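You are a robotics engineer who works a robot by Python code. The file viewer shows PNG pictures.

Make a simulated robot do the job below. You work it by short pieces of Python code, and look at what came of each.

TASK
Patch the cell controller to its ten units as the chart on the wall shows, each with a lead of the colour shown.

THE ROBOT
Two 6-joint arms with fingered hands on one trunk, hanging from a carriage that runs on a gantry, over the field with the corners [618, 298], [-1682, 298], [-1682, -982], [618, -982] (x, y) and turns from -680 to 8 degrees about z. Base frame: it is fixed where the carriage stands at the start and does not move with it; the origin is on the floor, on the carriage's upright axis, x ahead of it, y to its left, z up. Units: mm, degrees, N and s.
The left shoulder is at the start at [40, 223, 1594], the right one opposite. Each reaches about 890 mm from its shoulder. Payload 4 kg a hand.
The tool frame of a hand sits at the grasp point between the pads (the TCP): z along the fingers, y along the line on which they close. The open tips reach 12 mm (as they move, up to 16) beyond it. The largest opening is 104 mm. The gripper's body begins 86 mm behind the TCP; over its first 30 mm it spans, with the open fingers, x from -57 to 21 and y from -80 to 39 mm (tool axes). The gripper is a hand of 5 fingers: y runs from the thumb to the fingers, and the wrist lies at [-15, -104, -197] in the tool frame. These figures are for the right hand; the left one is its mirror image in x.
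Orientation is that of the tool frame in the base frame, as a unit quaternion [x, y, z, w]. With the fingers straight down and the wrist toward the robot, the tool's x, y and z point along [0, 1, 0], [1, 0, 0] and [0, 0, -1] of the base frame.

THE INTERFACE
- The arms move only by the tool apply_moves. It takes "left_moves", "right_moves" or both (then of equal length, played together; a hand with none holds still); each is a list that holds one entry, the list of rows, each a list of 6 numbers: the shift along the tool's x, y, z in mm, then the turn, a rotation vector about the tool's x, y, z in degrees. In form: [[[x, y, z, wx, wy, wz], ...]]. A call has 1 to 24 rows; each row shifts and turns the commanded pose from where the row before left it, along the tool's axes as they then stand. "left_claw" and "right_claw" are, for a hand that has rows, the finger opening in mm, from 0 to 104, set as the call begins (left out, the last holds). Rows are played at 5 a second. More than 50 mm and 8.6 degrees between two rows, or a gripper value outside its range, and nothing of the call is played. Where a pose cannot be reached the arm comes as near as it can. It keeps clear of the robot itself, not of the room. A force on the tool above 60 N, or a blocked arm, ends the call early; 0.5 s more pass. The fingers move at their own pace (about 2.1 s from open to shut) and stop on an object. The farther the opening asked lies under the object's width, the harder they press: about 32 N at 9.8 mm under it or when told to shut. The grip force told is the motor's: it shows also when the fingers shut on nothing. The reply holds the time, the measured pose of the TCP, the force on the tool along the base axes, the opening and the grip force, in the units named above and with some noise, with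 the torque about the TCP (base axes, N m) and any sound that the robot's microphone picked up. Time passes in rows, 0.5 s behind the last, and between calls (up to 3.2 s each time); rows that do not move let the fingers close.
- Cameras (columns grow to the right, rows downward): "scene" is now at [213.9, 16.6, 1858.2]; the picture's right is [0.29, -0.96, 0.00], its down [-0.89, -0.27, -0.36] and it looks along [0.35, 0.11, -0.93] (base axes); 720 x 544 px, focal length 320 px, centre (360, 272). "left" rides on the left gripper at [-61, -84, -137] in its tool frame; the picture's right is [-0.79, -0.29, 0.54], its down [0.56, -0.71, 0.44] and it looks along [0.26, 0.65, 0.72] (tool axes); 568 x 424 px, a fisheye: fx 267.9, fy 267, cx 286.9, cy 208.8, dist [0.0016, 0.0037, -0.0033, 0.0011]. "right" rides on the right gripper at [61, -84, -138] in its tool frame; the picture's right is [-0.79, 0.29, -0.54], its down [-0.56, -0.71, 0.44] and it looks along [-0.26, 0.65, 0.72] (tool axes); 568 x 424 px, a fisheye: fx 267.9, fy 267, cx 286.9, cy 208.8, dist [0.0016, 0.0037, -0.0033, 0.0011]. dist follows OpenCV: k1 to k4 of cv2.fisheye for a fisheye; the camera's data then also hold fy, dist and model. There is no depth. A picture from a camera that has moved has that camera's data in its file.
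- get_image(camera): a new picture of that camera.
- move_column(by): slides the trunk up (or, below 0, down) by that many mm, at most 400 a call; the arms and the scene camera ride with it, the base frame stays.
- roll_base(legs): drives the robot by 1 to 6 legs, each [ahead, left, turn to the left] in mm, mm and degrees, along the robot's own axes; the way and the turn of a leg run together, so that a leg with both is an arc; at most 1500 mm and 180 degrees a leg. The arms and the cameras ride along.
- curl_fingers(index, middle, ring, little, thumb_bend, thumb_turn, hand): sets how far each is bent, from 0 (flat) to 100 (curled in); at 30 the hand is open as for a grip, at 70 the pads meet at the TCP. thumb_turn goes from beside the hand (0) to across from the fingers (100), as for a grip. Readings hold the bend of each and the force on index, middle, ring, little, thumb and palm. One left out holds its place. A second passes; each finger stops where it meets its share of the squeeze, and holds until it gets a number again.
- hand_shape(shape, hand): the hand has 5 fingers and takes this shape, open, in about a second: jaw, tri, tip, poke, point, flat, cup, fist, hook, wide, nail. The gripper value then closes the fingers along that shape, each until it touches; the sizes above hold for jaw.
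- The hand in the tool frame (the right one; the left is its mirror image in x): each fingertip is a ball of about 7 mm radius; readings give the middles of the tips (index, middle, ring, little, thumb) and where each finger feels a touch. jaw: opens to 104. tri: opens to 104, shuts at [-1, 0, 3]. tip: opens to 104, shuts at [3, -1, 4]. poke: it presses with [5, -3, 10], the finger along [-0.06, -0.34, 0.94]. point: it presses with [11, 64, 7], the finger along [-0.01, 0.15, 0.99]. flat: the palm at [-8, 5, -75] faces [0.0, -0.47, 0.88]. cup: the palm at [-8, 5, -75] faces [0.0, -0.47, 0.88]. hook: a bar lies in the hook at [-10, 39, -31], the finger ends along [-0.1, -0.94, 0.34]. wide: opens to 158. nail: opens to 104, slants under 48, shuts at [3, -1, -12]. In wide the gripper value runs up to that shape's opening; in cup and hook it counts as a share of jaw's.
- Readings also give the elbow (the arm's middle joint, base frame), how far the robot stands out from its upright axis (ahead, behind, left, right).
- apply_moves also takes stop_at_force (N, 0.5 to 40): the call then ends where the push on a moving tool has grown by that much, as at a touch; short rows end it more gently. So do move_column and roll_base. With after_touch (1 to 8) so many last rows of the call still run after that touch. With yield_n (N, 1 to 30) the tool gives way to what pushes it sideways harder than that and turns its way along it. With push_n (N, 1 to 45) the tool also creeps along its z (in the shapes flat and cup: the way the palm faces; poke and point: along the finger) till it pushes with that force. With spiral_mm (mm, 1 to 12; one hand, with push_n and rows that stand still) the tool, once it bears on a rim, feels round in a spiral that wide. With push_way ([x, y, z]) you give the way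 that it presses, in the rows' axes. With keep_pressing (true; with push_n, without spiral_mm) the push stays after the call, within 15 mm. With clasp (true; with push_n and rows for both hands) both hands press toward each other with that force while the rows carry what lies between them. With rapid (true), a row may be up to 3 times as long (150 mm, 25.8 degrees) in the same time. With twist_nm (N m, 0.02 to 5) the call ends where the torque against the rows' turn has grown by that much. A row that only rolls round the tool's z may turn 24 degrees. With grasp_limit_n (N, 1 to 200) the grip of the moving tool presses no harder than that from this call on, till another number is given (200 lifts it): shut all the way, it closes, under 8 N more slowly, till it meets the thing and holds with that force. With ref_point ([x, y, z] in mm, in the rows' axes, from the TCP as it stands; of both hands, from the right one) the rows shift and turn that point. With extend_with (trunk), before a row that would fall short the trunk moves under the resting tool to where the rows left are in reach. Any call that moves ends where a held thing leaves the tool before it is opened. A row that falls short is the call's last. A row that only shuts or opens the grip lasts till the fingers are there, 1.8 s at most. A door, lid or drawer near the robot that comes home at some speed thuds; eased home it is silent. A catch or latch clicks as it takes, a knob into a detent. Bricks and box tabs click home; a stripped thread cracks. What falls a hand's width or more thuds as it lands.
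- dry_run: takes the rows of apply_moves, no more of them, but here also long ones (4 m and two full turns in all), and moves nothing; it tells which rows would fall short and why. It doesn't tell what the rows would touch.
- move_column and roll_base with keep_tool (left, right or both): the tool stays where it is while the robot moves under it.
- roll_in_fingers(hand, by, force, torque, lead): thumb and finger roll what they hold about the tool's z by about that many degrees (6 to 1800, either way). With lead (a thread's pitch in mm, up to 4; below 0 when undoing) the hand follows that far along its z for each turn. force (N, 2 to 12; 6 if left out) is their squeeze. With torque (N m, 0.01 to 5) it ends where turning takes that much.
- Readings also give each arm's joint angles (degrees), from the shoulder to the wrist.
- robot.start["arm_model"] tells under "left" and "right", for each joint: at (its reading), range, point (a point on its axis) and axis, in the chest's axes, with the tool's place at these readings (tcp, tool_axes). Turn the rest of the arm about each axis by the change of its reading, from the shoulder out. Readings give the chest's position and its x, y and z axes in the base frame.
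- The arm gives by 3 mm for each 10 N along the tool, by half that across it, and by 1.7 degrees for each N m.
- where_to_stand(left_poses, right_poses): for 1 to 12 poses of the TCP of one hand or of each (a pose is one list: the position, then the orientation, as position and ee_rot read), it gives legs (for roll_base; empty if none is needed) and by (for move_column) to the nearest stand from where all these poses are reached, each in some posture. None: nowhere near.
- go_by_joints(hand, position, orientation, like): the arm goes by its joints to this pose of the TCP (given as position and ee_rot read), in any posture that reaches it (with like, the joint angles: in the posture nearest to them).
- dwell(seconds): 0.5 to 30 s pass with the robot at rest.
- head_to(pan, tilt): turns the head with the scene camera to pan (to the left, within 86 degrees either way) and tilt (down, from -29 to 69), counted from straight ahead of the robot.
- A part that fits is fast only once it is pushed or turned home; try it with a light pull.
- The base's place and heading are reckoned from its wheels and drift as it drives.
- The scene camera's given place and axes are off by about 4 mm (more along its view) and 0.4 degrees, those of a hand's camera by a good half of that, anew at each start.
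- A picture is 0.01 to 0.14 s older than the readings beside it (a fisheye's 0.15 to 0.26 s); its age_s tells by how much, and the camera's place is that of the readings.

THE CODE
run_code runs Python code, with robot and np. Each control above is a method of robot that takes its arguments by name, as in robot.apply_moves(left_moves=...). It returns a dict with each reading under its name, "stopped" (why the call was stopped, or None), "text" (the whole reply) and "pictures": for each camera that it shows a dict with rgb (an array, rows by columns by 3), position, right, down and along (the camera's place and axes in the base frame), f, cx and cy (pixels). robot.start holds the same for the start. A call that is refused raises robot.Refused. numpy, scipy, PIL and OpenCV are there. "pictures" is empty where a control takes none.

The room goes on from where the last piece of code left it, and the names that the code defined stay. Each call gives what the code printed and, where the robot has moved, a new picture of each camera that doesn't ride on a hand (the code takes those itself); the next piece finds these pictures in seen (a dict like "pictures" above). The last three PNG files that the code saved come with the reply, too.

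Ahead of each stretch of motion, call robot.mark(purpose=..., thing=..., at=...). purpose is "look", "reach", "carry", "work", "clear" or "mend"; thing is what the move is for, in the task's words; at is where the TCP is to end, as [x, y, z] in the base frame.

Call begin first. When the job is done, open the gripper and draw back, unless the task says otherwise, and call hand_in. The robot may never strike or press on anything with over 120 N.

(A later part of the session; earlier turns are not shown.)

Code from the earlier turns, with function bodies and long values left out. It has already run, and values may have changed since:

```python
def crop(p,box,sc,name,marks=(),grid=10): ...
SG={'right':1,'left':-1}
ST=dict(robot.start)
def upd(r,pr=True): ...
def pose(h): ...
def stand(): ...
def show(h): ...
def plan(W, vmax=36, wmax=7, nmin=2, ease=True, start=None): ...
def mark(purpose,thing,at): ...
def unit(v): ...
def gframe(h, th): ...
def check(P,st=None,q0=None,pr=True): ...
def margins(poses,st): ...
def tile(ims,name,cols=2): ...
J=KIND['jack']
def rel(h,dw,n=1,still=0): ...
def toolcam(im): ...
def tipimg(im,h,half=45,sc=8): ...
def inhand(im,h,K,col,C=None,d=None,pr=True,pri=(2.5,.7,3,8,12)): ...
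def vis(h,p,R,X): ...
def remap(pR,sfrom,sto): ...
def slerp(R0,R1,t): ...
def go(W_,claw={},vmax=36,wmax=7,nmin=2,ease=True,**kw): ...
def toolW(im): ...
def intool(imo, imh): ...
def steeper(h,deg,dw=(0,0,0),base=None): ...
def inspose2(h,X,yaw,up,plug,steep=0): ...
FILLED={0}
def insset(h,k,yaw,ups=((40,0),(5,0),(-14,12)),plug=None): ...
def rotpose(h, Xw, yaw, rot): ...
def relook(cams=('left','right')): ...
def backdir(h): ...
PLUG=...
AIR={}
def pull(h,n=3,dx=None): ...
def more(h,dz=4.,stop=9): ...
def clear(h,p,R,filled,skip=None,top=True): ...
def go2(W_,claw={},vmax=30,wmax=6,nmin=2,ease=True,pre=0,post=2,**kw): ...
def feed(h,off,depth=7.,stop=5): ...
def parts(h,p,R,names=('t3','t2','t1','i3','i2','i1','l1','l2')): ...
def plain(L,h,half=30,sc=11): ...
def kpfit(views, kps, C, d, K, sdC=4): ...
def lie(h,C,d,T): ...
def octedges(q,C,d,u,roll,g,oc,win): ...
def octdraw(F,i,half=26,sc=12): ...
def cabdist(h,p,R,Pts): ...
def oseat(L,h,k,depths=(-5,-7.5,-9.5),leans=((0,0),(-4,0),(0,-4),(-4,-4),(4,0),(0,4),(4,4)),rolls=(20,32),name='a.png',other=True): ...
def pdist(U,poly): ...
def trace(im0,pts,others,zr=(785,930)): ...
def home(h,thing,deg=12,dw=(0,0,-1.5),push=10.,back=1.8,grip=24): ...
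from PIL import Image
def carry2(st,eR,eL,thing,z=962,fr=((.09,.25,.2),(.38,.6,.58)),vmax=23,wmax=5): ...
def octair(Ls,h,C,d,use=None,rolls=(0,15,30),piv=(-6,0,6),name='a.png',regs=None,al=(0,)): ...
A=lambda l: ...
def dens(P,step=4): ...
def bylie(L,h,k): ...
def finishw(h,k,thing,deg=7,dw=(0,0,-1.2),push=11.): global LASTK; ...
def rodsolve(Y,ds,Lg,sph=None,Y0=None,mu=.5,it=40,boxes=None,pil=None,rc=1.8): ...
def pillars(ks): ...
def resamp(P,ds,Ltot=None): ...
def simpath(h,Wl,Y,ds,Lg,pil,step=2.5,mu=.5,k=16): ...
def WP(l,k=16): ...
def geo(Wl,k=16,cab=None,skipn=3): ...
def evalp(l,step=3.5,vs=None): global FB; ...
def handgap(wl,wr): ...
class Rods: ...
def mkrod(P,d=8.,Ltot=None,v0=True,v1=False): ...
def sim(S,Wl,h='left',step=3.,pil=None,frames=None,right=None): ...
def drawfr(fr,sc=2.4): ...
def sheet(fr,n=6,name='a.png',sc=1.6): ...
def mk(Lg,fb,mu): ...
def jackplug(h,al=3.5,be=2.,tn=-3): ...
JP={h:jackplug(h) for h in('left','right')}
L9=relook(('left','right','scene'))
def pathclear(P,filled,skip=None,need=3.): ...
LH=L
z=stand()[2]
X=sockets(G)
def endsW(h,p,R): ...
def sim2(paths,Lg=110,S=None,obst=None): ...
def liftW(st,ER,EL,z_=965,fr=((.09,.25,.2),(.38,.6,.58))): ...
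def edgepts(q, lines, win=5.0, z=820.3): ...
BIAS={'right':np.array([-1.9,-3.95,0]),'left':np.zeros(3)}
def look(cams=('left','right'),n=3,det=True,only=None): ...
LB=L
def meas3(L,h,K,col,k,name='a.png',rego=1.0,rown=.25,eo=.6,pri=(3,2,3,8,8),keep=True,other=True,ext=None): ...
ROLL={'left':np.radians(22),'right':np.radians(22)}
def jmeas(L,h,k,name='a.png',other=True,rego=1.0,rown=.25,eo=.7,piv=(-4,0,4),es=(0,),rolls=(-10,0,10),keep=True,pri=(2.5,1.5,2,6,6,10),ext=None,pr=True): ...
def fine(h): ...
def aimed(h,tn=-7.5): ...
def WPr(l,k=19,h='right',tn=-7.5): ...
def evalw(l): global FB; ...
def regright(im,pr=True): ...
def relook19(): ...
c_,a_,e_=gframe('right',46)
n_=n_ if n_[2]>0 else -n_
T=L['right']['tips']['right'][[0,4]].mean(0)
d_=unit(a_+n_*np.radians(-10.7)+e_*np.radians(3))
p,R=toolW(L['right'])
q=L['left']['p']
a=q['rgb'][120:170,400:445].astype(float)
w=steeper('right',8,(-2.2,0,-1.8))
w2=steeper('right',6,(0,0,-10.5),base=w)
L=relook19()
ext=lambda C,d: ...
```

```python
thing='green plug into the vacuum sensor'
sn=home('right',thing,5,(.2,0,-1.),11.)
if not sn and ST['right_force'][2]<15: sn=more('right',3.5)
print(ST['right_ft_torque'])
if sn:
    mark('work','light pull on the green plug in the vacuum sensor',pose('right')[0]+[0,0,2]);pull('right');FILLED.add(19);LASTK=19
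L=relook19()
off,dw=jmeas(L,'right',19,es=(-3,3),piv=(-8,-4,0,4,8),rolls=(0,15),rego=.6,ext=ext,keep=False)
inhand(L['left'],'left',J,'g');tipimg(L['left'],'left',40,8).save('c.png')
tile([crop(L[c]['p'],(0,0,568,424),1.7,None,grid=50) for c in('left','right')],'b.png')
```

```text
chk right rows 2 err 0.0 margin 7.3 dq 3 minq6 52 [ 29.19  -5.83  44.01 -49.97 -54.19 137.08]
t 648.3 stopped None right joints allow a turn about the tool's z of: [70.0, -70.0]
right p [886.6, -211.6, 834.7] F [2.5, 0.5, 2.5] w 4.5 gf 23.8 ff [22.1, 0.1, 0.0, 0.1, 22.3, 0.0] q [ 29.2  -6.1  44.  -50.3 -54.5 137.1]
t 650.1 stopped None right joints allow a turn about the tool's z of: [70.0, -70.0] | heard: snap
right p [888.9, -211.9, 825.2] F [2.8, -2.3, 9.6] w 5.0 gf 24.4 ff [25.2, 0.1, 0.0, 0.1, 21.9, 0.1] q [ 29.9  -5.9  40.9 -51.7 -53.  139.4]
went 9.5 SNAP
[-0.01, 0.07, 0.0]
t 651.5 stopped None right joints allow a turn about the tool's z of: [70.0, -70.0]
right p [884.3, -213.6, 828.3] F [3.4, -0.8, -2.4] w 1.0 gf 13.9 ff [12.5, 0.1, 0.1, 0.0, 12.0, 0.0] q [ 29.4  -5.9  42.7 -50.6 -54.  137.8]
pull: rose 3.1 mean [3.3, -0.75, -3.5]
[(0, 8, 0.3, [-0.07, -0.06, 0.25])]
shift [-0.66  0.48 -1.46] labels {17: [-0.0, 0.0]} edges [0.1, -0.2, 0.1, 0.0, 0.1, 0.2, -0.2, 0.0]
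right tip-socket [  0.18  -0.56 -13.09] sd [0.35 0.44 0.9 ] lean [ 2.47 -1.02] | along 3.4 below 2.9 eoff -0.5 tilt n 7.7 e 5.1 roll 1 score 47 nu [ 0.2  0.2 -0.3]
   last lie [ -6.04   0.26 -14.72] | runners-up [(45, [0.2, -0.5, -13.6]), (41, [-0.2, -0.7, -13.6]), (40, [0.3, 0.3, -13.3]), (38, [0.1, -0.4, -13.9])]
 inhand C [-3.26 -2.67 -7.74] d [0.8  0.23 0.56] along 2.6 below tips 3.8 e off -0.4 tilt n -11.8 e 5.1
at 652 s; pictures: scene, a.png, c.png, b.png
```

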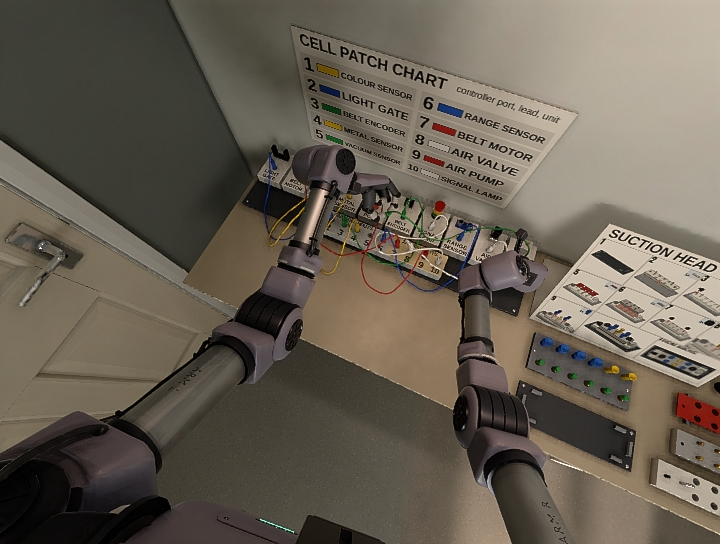

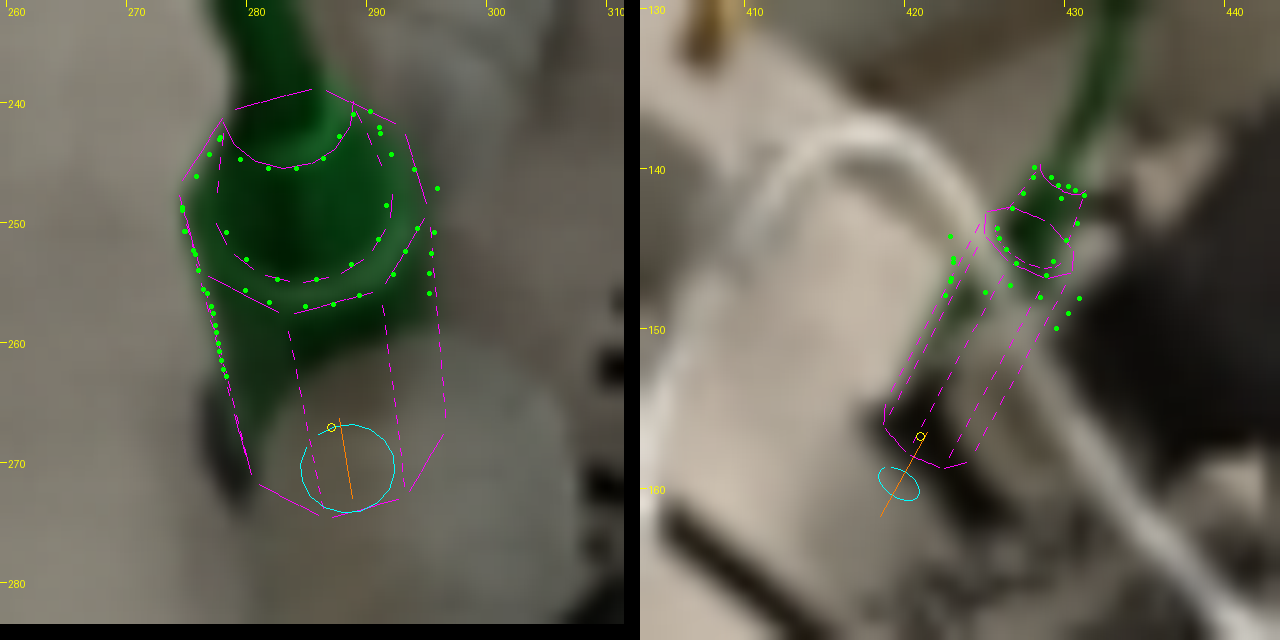

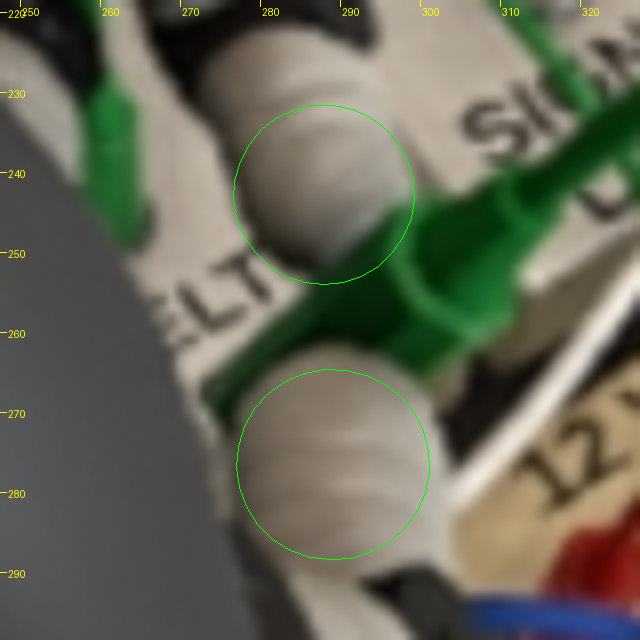

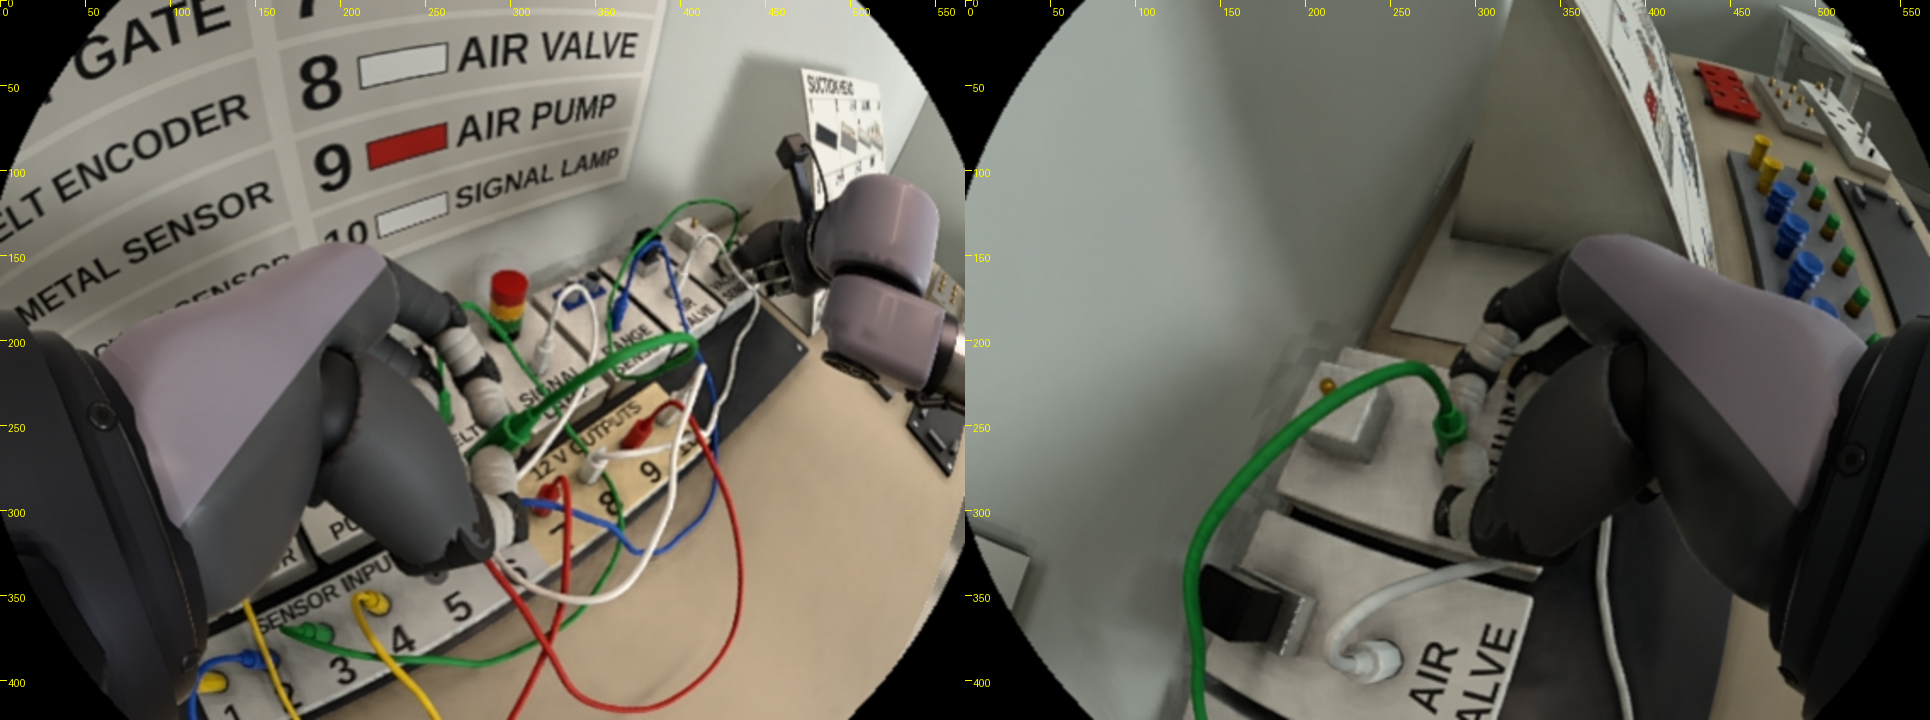

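```python
L=relook(('left','scene'));LC=L
crop(LB['left']['p'],(120,260,420,424),5,'a.png',grid=10);crop(LC['left']['p'],(100,250,460,424),5,'b.png',grid=10);crop(LC['scene']['p'],(320,165,550,300),8,'c.png',grid=10)
print([margins(insset('left',4,yw,((100,0),(5,0),(-15,11)),JP['left']),stand()) for yw in(-34,-37,-40)])
parts('left',*inspose2('left',X[4],-37,0,JP['left']),names=('t3','t2','t1','i3','i2','i1','m1','m2','m3','r1','r2','r3','l1','l2','l3','p1','p2','p3','cam','wrist'))
```

```text
[(0, 8, 0.3, [-0.07, -0.05, 0.23]), (1, 0, 0.14, [0.06, 0.06, 0.01])]
[array([ 7.57, -8.94, -5.7 ]), array([  5.11, -10.36,  -6.94]), array([ -0.83, -11.8 ,  -8.21])]
t3 [789. 191. 852.] [771. 203. 854.] r 9.0
t2 [771. 203. 854.] [778. 231. 883.] r 11.0
t1 [778. 231. 883.] [806. 244. 915.] r 15.0
i3 [804. 177. 853.] [821. 169. 855.] r 7.5
i2 [821. 169. 855.] [843. 171. 868.] r 8.5
i1 [843. 171. 868.] [852. 198. 896.] r 10.0
m1 [828. 195. 855.] [855. 212. 879.] r 9.5
m2 [811. 205. 858.] [828. 195. 855.] r 8.5
m3 [813. 218. 871.] [811. 205. 858.] r 7.5
r1 [835. 210. 846.] [862. 227. 868.] r 9.5
r2 [818. 220. 849.] [835. 210. 846.] r 8.5
r3 [820. 233. 862.] [818. 220. 849.] r 7.5
l1 [842. 225. 839.] [868. 242. 858.] r 9.5
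l2 [825. 235. 842.] [842. 225. 839.] r 8.5
l3 [828. 248. 854.] [825. 235. 842.] r 7.5
p1 [849. 209. 899.] [807. 293. 952.] r 15.0
p2 [857. 228. 882.] [812. 306. 937.] r 15.0
p3 [865. 247. 866.] [817. 318. 923.] r 15.0
cam [762. 261. 989.] [ 759.  286. 1002.] r 24.0
wrist [804. 316. 948.] [788. 355. 977.] r 42.0
at 652 s; pictures: a.png, b.png, c.png
```

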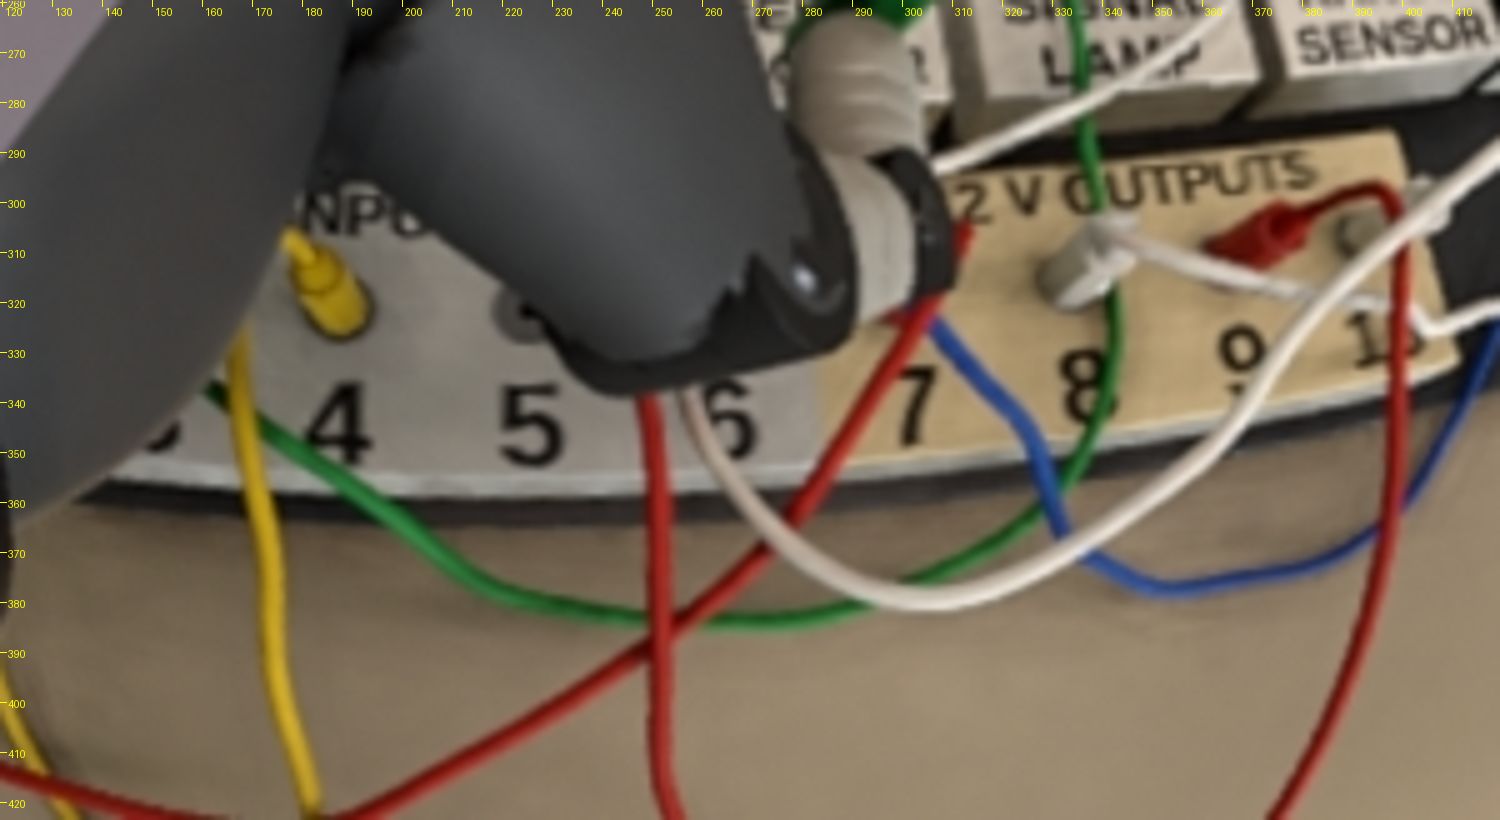

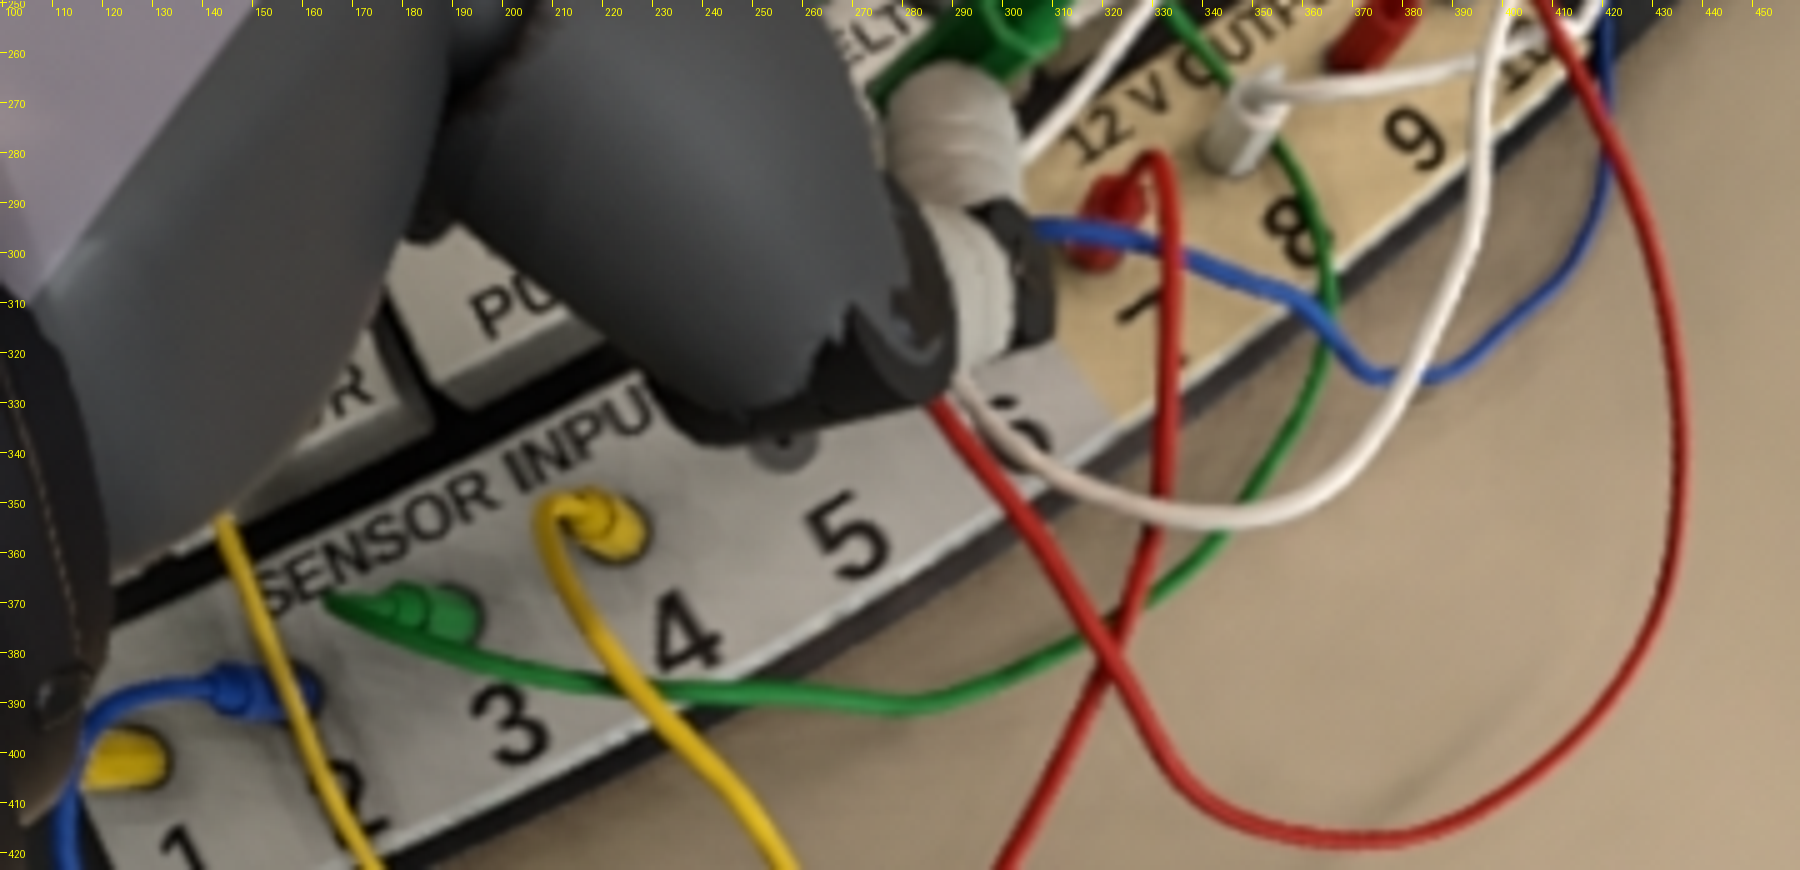

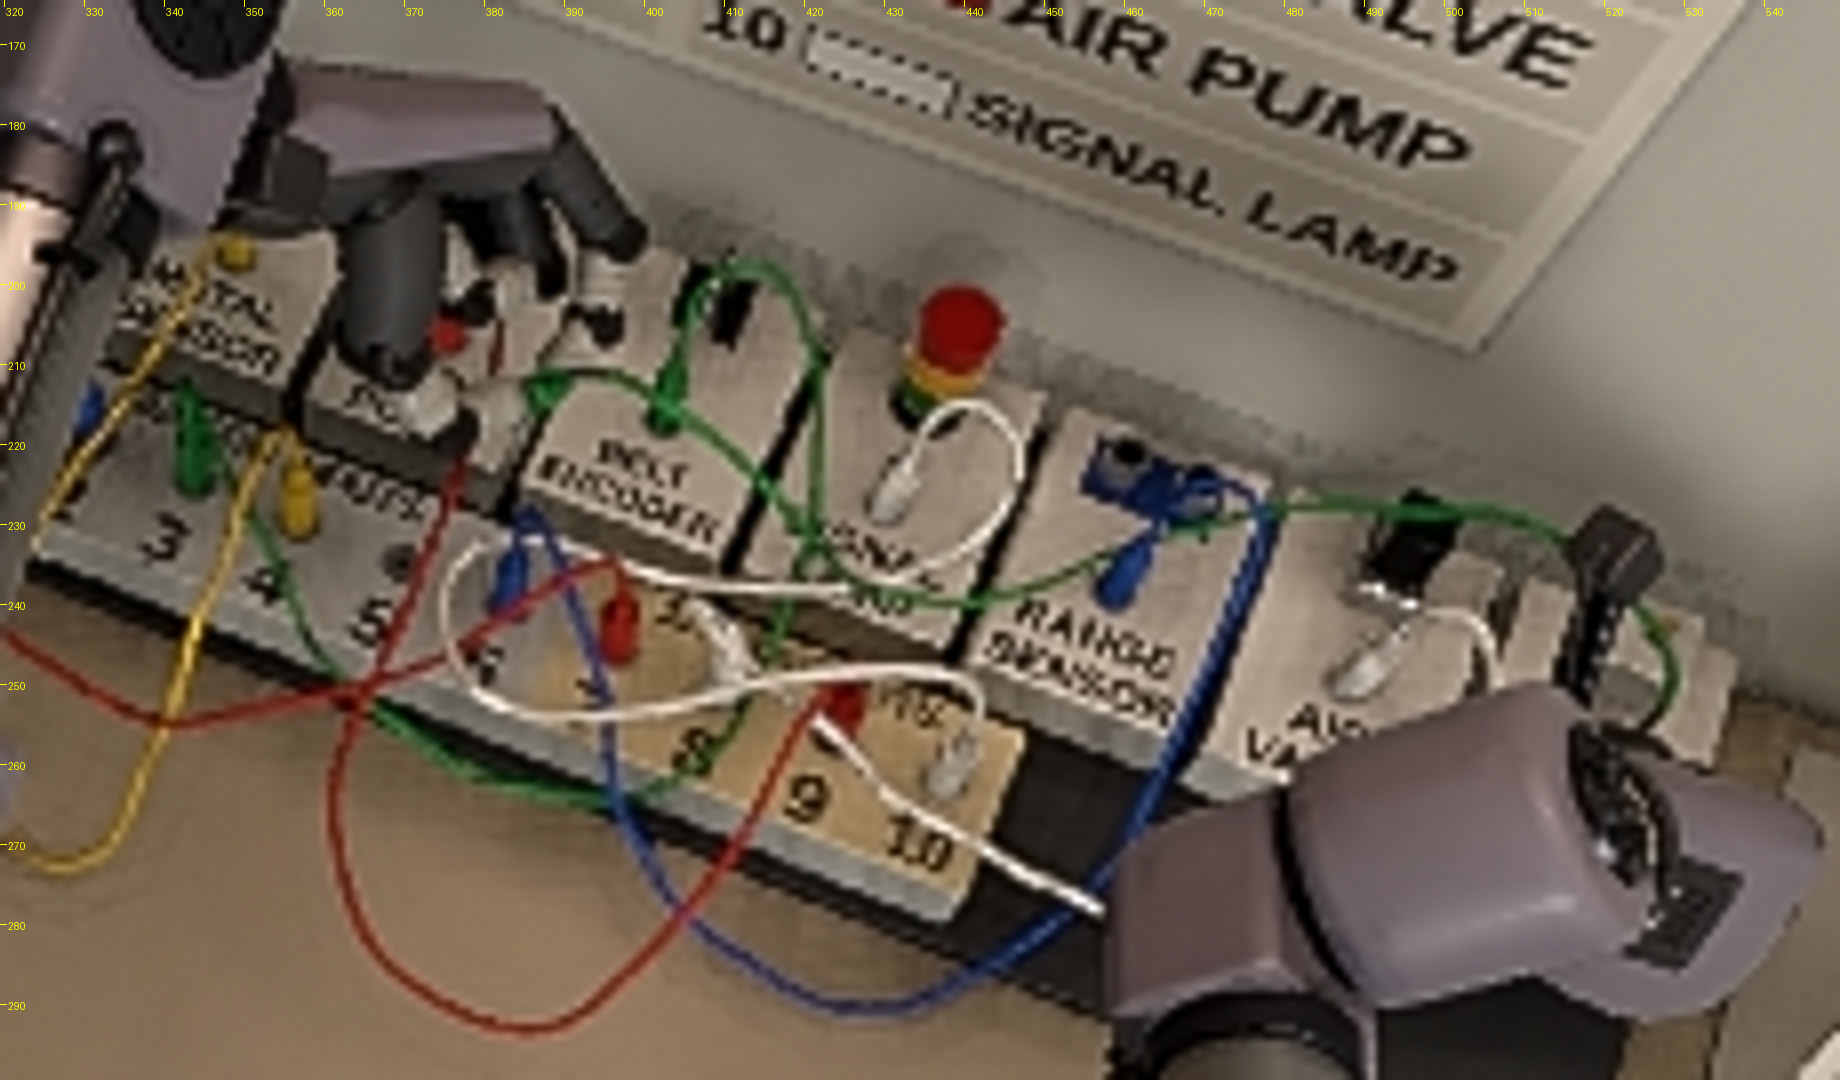

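```python
crop(LC['left']['p'],(280,100,460,280),6,'a.png',grid=10)
sg=A([(387,213),(392,211),(398,212),(405,217),(413,224),(420,231),(427,238),(437,240),(447,238),(457,234),(470,230),(485,227),(500,228),(513,232),(525,242),(528,250),(525,256)])
lg_=A([(312,243),(330,227),(360,207),(390,197),(405,199),(408,205),(400,213),(385,221),(368,221),(360,210),(358,190),(361,160),(375,138),(395,122),(415,118),(430,125),(433,140)])
print('held');GH=trace(LC['scene'],sg[1:-1],[(LC['left'],lg_)],zr=(840,1050))
sr=A([(380,166),(381,162),(384,160.5),(387,164),(389,172),(388.5,182),(386,193),(383.5,204),(379,216),(377,226),(378,238),(384,247),(394,252),(403,253.5),(411,249),(419,239),(425,228),(430,215)])
print('red9');R9b=trace(LH['scene'],sr[1:13],[(LC['scene'],A([(377,200),(379,193),(382,200),(381,210),(377,222),(373,233),(369,243),(364,252),(361,264),(363,277),(370,287),(380,292),(388,292),(398,286),(408,274),(416,261)])),(LB['left'],A([(247,300),(249,338),(251,370),(252,400),(254,424)])),(LC['left'],A([(262,300),(286,329),(300,349),(315,372),(330,400),(338,410),(355,416),(375,417),(400,408),(425,385),(435,350)])),(L9['left'],A([(298,200),(290,180),(287,174),(289,195),(280,245),(274,270),(262,345),(268,375),(290,400),(325,416),(355,405)]))],zr=(840,940))
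print('yellow4');Y4=trace(LC['left'],[(211,350),(208,354),(211,365),(220,379),(232,393),(245,406),(257,422)],[(LB['left'],A([(180,312),(176,305),(170,310),(167,328),(170,355),(174,378),(176,400),(182,422)])),(LH['scene'],A([(366,192),(365,186),(363,189),(361,200),(358,213),(356,222),(353,232),(349,241),(342,244)]))],zr=(800,930))
print('green3');G3f=trace(LC['left'],[(166,370),(180,377),(200,384),(225,387),(255,388),(282,390),(305,382),(330,369),(350,347)],[(LB['left'],A([(130,318),(161,337),(180,349),(200,364),(217,377),(245,383),(275,384),(305,375),(328,361),(338,346)])),(LH['scene'],A([(353,187),(353,182),(357,187),(363,197),(368,205),(373,214),(381,220),(390,225),(402,228),(412,226)]))],zr=(800,930))
print('white10');W10=trace(LC['left'],[(292,326),(305,341),(325,350),(345,353),(365,346),(380,328)],[(LB['left'],A([(256,325),(257,338),(265,356),(280,371),(300,379),(320,376),(345,363),(365,347)])),(LH['scene'],A([(400,198),(391,197),(388,201),(389,209),(395,214),(403,215),(415,212),(428,208)]))],zr=(840,940))
print('yellow4b');Y4b=trace(LC['left'],[(144,353),(153,377),(162,400),(174,422)],[(LH['scene'],A([(354,162),(354,155),(352,165),(348,177),(343,188),(337,199),(333,210),(330,222),(330,233)]))],zr=(800,930))
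```

```text
held
[792. 132. 984.] [0.2] z range 982.0 1030.0
[791. 117. 992.] [0.1] z range 990.0 1022.0
[803. 101. 962.] [0.] z range 959.0 1007.0
[826.  80. 907.] [0.] z range 903.0 986.0
[850.  59. 846.] [0.1] z range 842.0 960.0
[799.  35. 916.] [0.] z range 900.0 921.0
[837.   8. 857.] [0.] z range 856.0 924.0
[864. -15. 840.] [0.2] z range 840.0 842.0
[887. -36. 840.] [0.2] z range 840.0 842.0
[830. -48. 968.] [0.1] z range 840.0 969.0
[860. -80. 955.] [0.1] z range 851.0 956.0
[ 946. -136.  851.] [0.] z range 843.0 930.0
[ 910. -157.  905.] [0.] z range 899.0 911.0
[ 902. -194.  895.] [0.1] z range 893.0 898.0
[ 891. -211.  883.] [0.1] z range 881.0 885.0
red9
[888. 206. 883.] [ 2.4 96.2 93.3  0.3] z range 874.0 895.0
[880. 197. 901.] [ 0.2 97.1 92.2  0.2] z range 892.0 908.0
[865. 185. 908.] [ 0.2 84.7 77.5  0.3] z range 896.0 914.0
[843. 173. 906.] [ 0.4 58.8 49.3  0.1] z range 886.0 912.0
[812. 166. 904.] [ 0.7 24.1 12.2  0.3] z range 897.0 909.0
[782. 165. 896.] [0.5 1.8 0.3 0.8] z range 893.0 898.0
[753. 163. 887.] [0.6 0.1 0.2 0.1] z range 886.0 888.0
[722. 166. 874.] [0.4 3.7 2.7 2.8] z range 870.0 883.0
[698. 164. 862.] [0.  1.5 0.6 0.3] z range 859.0 864.0
[671. 153. 848.] [ 1.2 22.1  2.5  1.5] z range 844.0 852.0
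[653. 131. 840.] [ 1.1 48.7  2.   0.1] z range 840.0 842.0
[647. 102. 840.] [ 0.4 76.8  1.1  2.3] z range 840.0 842.0
yellow4
[796. 225. 868.] [0.1 0. ] z range 850.0 885.0
[791. 227. 882.] [0.3 0.7] z range 870.0 892.0
[782. 229. 881.] [0. 0.] z range 872.0 890.0
[767. 227. 891.] [0.  0.3] z range 877.0 903.0
[753. 225. 893.] [0.  0.2] z range 882.0 904.0
[740. 221. 901.] [0.  0.3] z range 888.0 912.0
[725. 223. 884.] [0.  0.1] z range 874.0 894.0
green3
[791. 261. 896.] [18.3  0.5] z range 854.0 918.0
[780. 251. 903.] [9.1 0. ] z range 860.0 925.0
[770. 241. 900.] [2.5 0.7] z range 883.0 915.0
[760. 226. 896.] [0.4 0.1] z range 887.0 905.0
[749. 209. 880.] [0.3 0. ] z range 871.0 890.0
[736. 192. 868.] [0.2 0. ] z range 858.0 878.0
[730. 171. 850.] [0.3 0.1] z range 843.0 857.0
[726. 144. 841.] [0.5 0.2] z range 834.0 848.0
[731. 111. 826.] [0.3 0. ] z range 821.0 832.0
white10
[777. 155. 875.] [0.6 0.4] z range 866.0 884.0
[761. 152. 867.] [0.3 1. ] z range 847.0 891.0
[744. 146. 883.] [0.1 0.4] z range 876.0 915.0
[735. 149. 935.] [0.3 0. ] z range 891.0 939.0
[727. 123. 897.] [0.8 0.4] z range 891.0 902.0
[731. 103. 897.] [0.6 0.3] z range 892.0 901.0
yellow4b
[828. 291. 845.] [0.] z range 811.0 876.0
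[802. 292. 847.] [0.] z range 801.0 878.0
[779. 298. 839.] [0.] z range 800.0 885.0
[756. 304. 822.] [0.] z range 800.0 844.0
at 652 s; pictures: a.png
```

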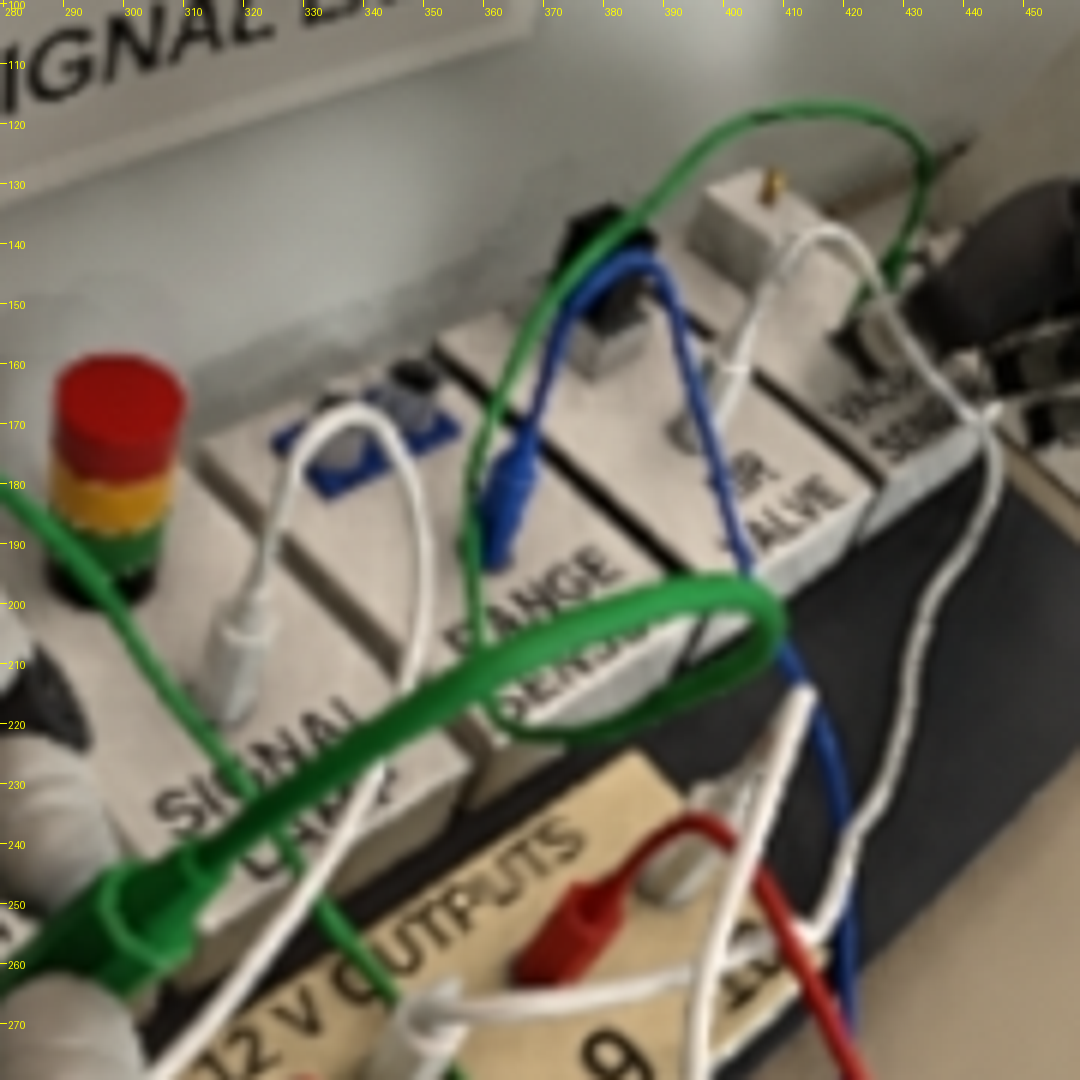

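```python
cGH=dens([(797,140,978),(790,125,1005),(785,105,1010),(787,85,985),(795,55,945),(805,30,915),(835,0,890),(870,-25,880),(900,-55,880),(915,-100,895),(915,-150,905)],4)
LS=[inspose2('left',X[4]+[a,b,0],-37,u,JP['left'],s) for a,b,u,s in((15,10,110,0),(-5,-6,2,-5),(0,0,-6,0),(0,0,-15,11),(12,16,60,8))]
RW=[(x,y,yw,rotpose('right',(x,y,952),yw,0)) for x in(730,755,780) for y in(50,25,0,-25) for yw in(-35,-20,-5,10)]
RW=[r_+(vis('right',*r_[3],X[4]+[0,0,20]),) for r_ in RW if cabdist('right',*r_[3],cGH)[0]>18];RW=[r_ for r_ in RW if r_[4][0]>20]
o=[]
for x in(195,215,235):
  for y in(60,100,140,180):
    for hd in(4,0,-5,-10):
        st=(x,y,z,hd);m=margins([('left',*w) for w in LS]+[('left',*pose('left'))],st).min()
        if m<3: continue
        b=sorted([(round(r_[4][2]),r_[0],r_[1],r_[2]) for r_ in RW if margins([('right',*r_[3])],st)[0]>1.5])
        print((x,y,hd),round(float(m),1),b[:4])
```

```text
(195, 60, -5) 4.5 []
(195, 60, -10) 9.1 []
(195, 100, -5) 5.6 [(349, 780, 0, 10), (366, 780, -25, 10), (372, 755, -25, 10), (380, 730, -25, 10)]
(195, 100, -10) 9.8 [(366, 780, -25, 10)]
(195, 140, -5) 4.2 [(333, 780, 25, 10), (340, 755, 25, 10), (340, 780, 0, -5), (349, 730, 25, 10)]
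(195, 140, -10) 9.0 [(349, 780, 0, 10), (356, 755, 0, 10), (366, 780, -25, 10), (372, 755, -25, 10)]
(195, 180, -10) 4.0 [(333, 780, 25, 10), (340, 755, 25, 10), (340, 780, 0, -5), (347, 755, 0, -5)]
(215, 60, 0) 4.7 [(366, 780, -25, 10), (372, 755, -25, 10), (380, 730, -25, 10)]
(215, 60, -5) 9.2 []
(215, 60, -10) 12.2 []
(215, 100, -5) 7.7 [(366, 780, -25, 10), (372, 755, -25, 10), (380, 730, -25, 10)]
(215, 100, -10) 12.7 []
(215, 140, -10) 7.2 [(349, 780, 0, 10), (366, 780, -25, 10), (372, 755, -25, 10), (380, 730, -25, 10)]
(235, 60, 4) 3.0 [(349, 780, 0, 10), (356, 755, 0, 10), (366, 780, -25, 10), (372, 755, -25, 10)]
(235, 60, 0) 6.9 [(366, 780, -25, 10), (372, 755, -25, 10)]
(235, 60, -5) 12.3 []
(235, 60, -10) 14.7 []
(235, 100, -5) 6.1 [(366, 780, -25, 10), (372, 755, -25, 10), (380, 730, -25, 10)]
(235, 100, -10) 11.7 []
(235, 140, -10) 5.4 [(366, 780, -25, 10), (372, 755, -25, 10), (380, 730, -25, 10)]
at 652 s; pictures: none, as the robot has not moved
```

```python
st2=(195,138,z,-5.5);ERw=rotpose('right',(758,20,955),10,0);eR=remap(ERw,st2,stand())
p,R=pose('right');b=backdir('right');u=np.cross([0,0,1.],b)*SG['right'];print(b,u,np.round(eR[0]))
Wr=[(p+16*b-2*u+[0,0,6],R),(p+34*b-12*u+[0,0,42],slerp(R,eR[1],.04)),(p+62*b-52*u+[0,0,100],slerp(R,eR[1],.25)),(p+.62*(eR[0]-p)+[-22,0,46],slerp(R,eR[1],.62)),eR]
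P=plan({'right':Wr},30,7.5);Pb={'right':(P['right'][0]+BIAS['right'],P['right'][1])};pathclear(Pb,FILLED,19,need=6)
print(min(cabdist('right',a,b_,cGH[:55])[:2] for a,b_ in list(zip(*Pb['right']))[3:]),min(handgap(pose('left'),w) for w in zip(*Pb['right'])),check(P))
mark('clear','green lead at the vacuum sensor',eR[0])
r=go2({'right':Wr},claw={'right':22},pre=2,vmax=30,wmax=7.5,post=1);show('right');show('left');BIAS['right']=np.zeros(3)
L=relook(('left','right','scene'));LD=L
tile(plain(L,'left'),'a.png');tile([crop(L[c]['p'],(0,0,568,424),1.7,None,grid=50) for c in('left','right')],'b.png')
```

```text
[-0.97 -0.22  0.  ] [ 0.22 -0.97  0.  ] [766.  11. 943.]
 clear right ('units', (16.0, 't3'), 1)
 chk right rows 17 err 0.0 margin -0.3 dq 12 minq6 56 [ 19.77  -8.89  90.18  29.57 -77.26  13.74]
(32.0, 'i2') 112 True
 chk right rows 17 err 0.0 margin -0.3 dq 12 minq6 56 [ 19.77  -8.89  90.18  29.57 -77.26  13.74]
t 656.8 stopped None right joints allow a turn about the tool's z of: [10.0, -80.0]
right p [765.7, 12.7, 942.8] F [0.6, -0.1, -0.4] w 23.1 gf 0.0 ff [0.0, 0.0, 0.0, 0.0, 0.0, 0.0] q [ 19.8  -9.   90.3  29.4 -77.2  14. ]
left p [797.0, 144.4, 943.8] F [0.3, -0.9, -0.1] w 6.4 gf 5.0 ff [4.4, 0.0, 0.0, 0.0, 4.3, 0.0] q [ 37.   -5.6  66.7  35.5 -81.5  -6.7]
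[(0, 10, 0.27, [-0.07, -0.23, 0.3]), (0, 2, 0.56, [0.62, -0.03, 0.06]), (1, 0, 0.09, [0.04, 0.04, 0.0])]
at 657 s; pictures: scene, a.png, b.png
```

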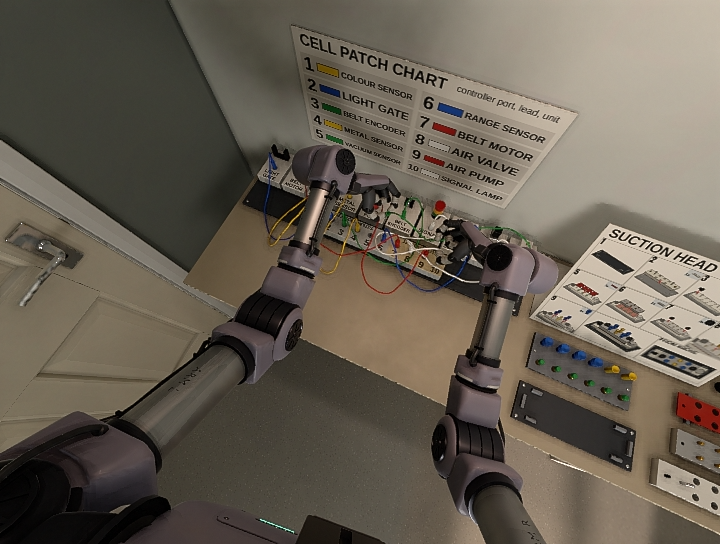

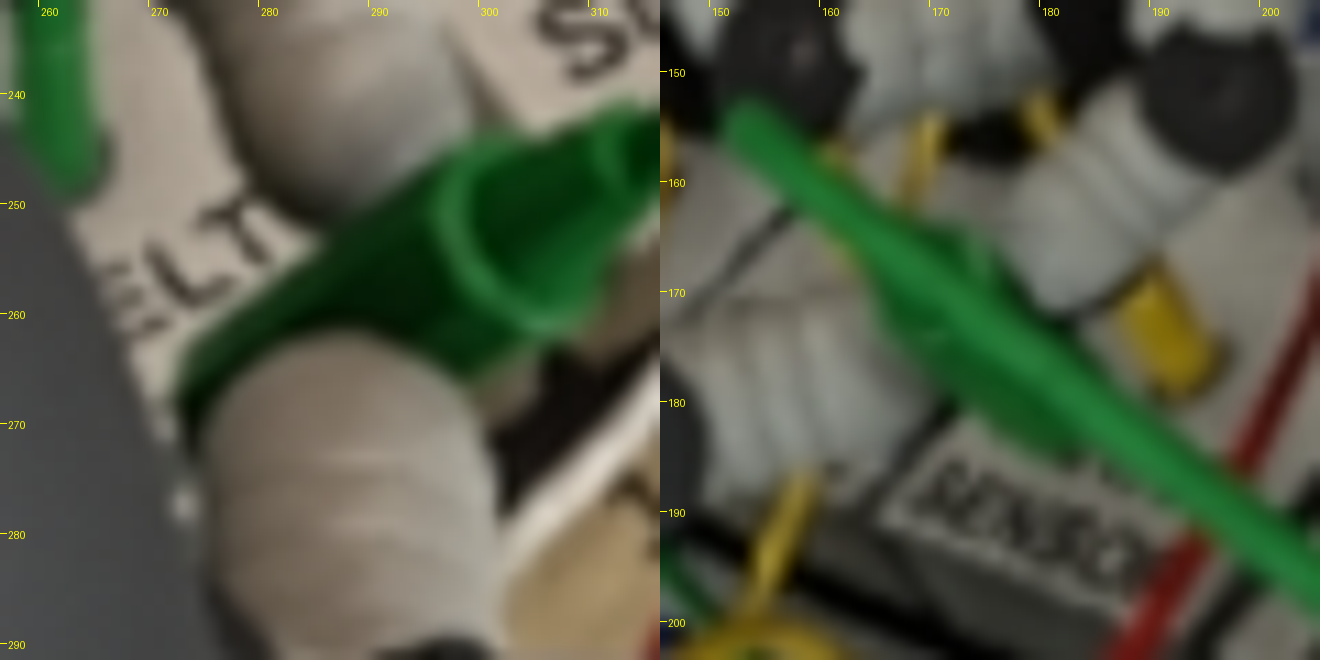

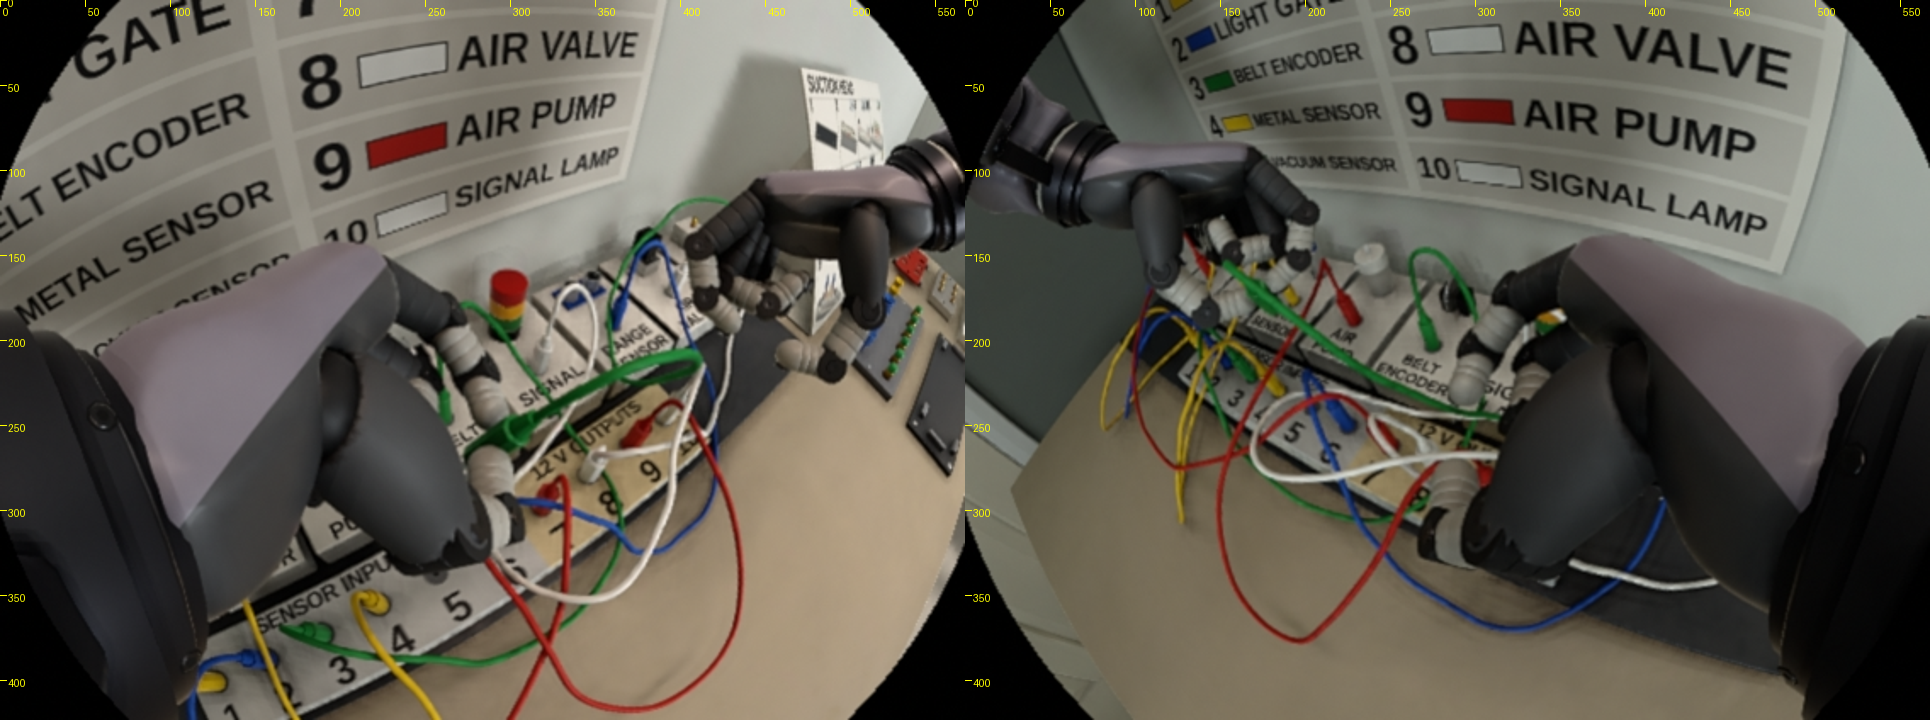

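```python
PLUG['left']=jackplug('left',3.,3.8,-20);ROLL['left']=np.radians(22)
h='left';t_,d_=PLUG[h];C,d=kpfit([toolcam(L[h]),intool(L['right'],L[h])],[[(-15,304.6,252.6),(-25,315,246),(15,279,270)],[(-15,170.5,170.5),(15,181,180.5)]],t_-29*d_,d_,J);print(lie(h,C,d,L[h]['tips'][h][[0,4]]))
PLUG['left']=(C+29*d,d)
jmeas(L,'left',4,es=(-3,0,3),piv=(-4,0,4),rolls=(-12,0,12),rego=1.,pri=(1.5,1.5,2,6,6,10))
crop(L['right']['p'],(70,130,330,330),6,'b.png',grid=10)
```

```text
kp rms 0.40
along 4.0 below 4.8 eoff 0.1 tilt n -20.6 e 4.5
left tip-socket [ 12.34 -26.4  105.41] sd [0.36 0.43 0.67] lean [16.36 20.39] | along 3.9 below 4.8 eoff 0.3 tilt n -18.6 e 5.1 roll -2 score 78 nu [-0.3 -0.1 -0.1]
   last lie [ 12.32 -25.22 105.64] | runners-up [(79, [12.3, -26.2, 105.5]), (78, [12.3, -26.4, 105.4]), (78, [12.2, -26.1, 105.5]), (77, [12.3, -26.3, 105.3])]
at 657 s; pictures: a.png, b.png
```

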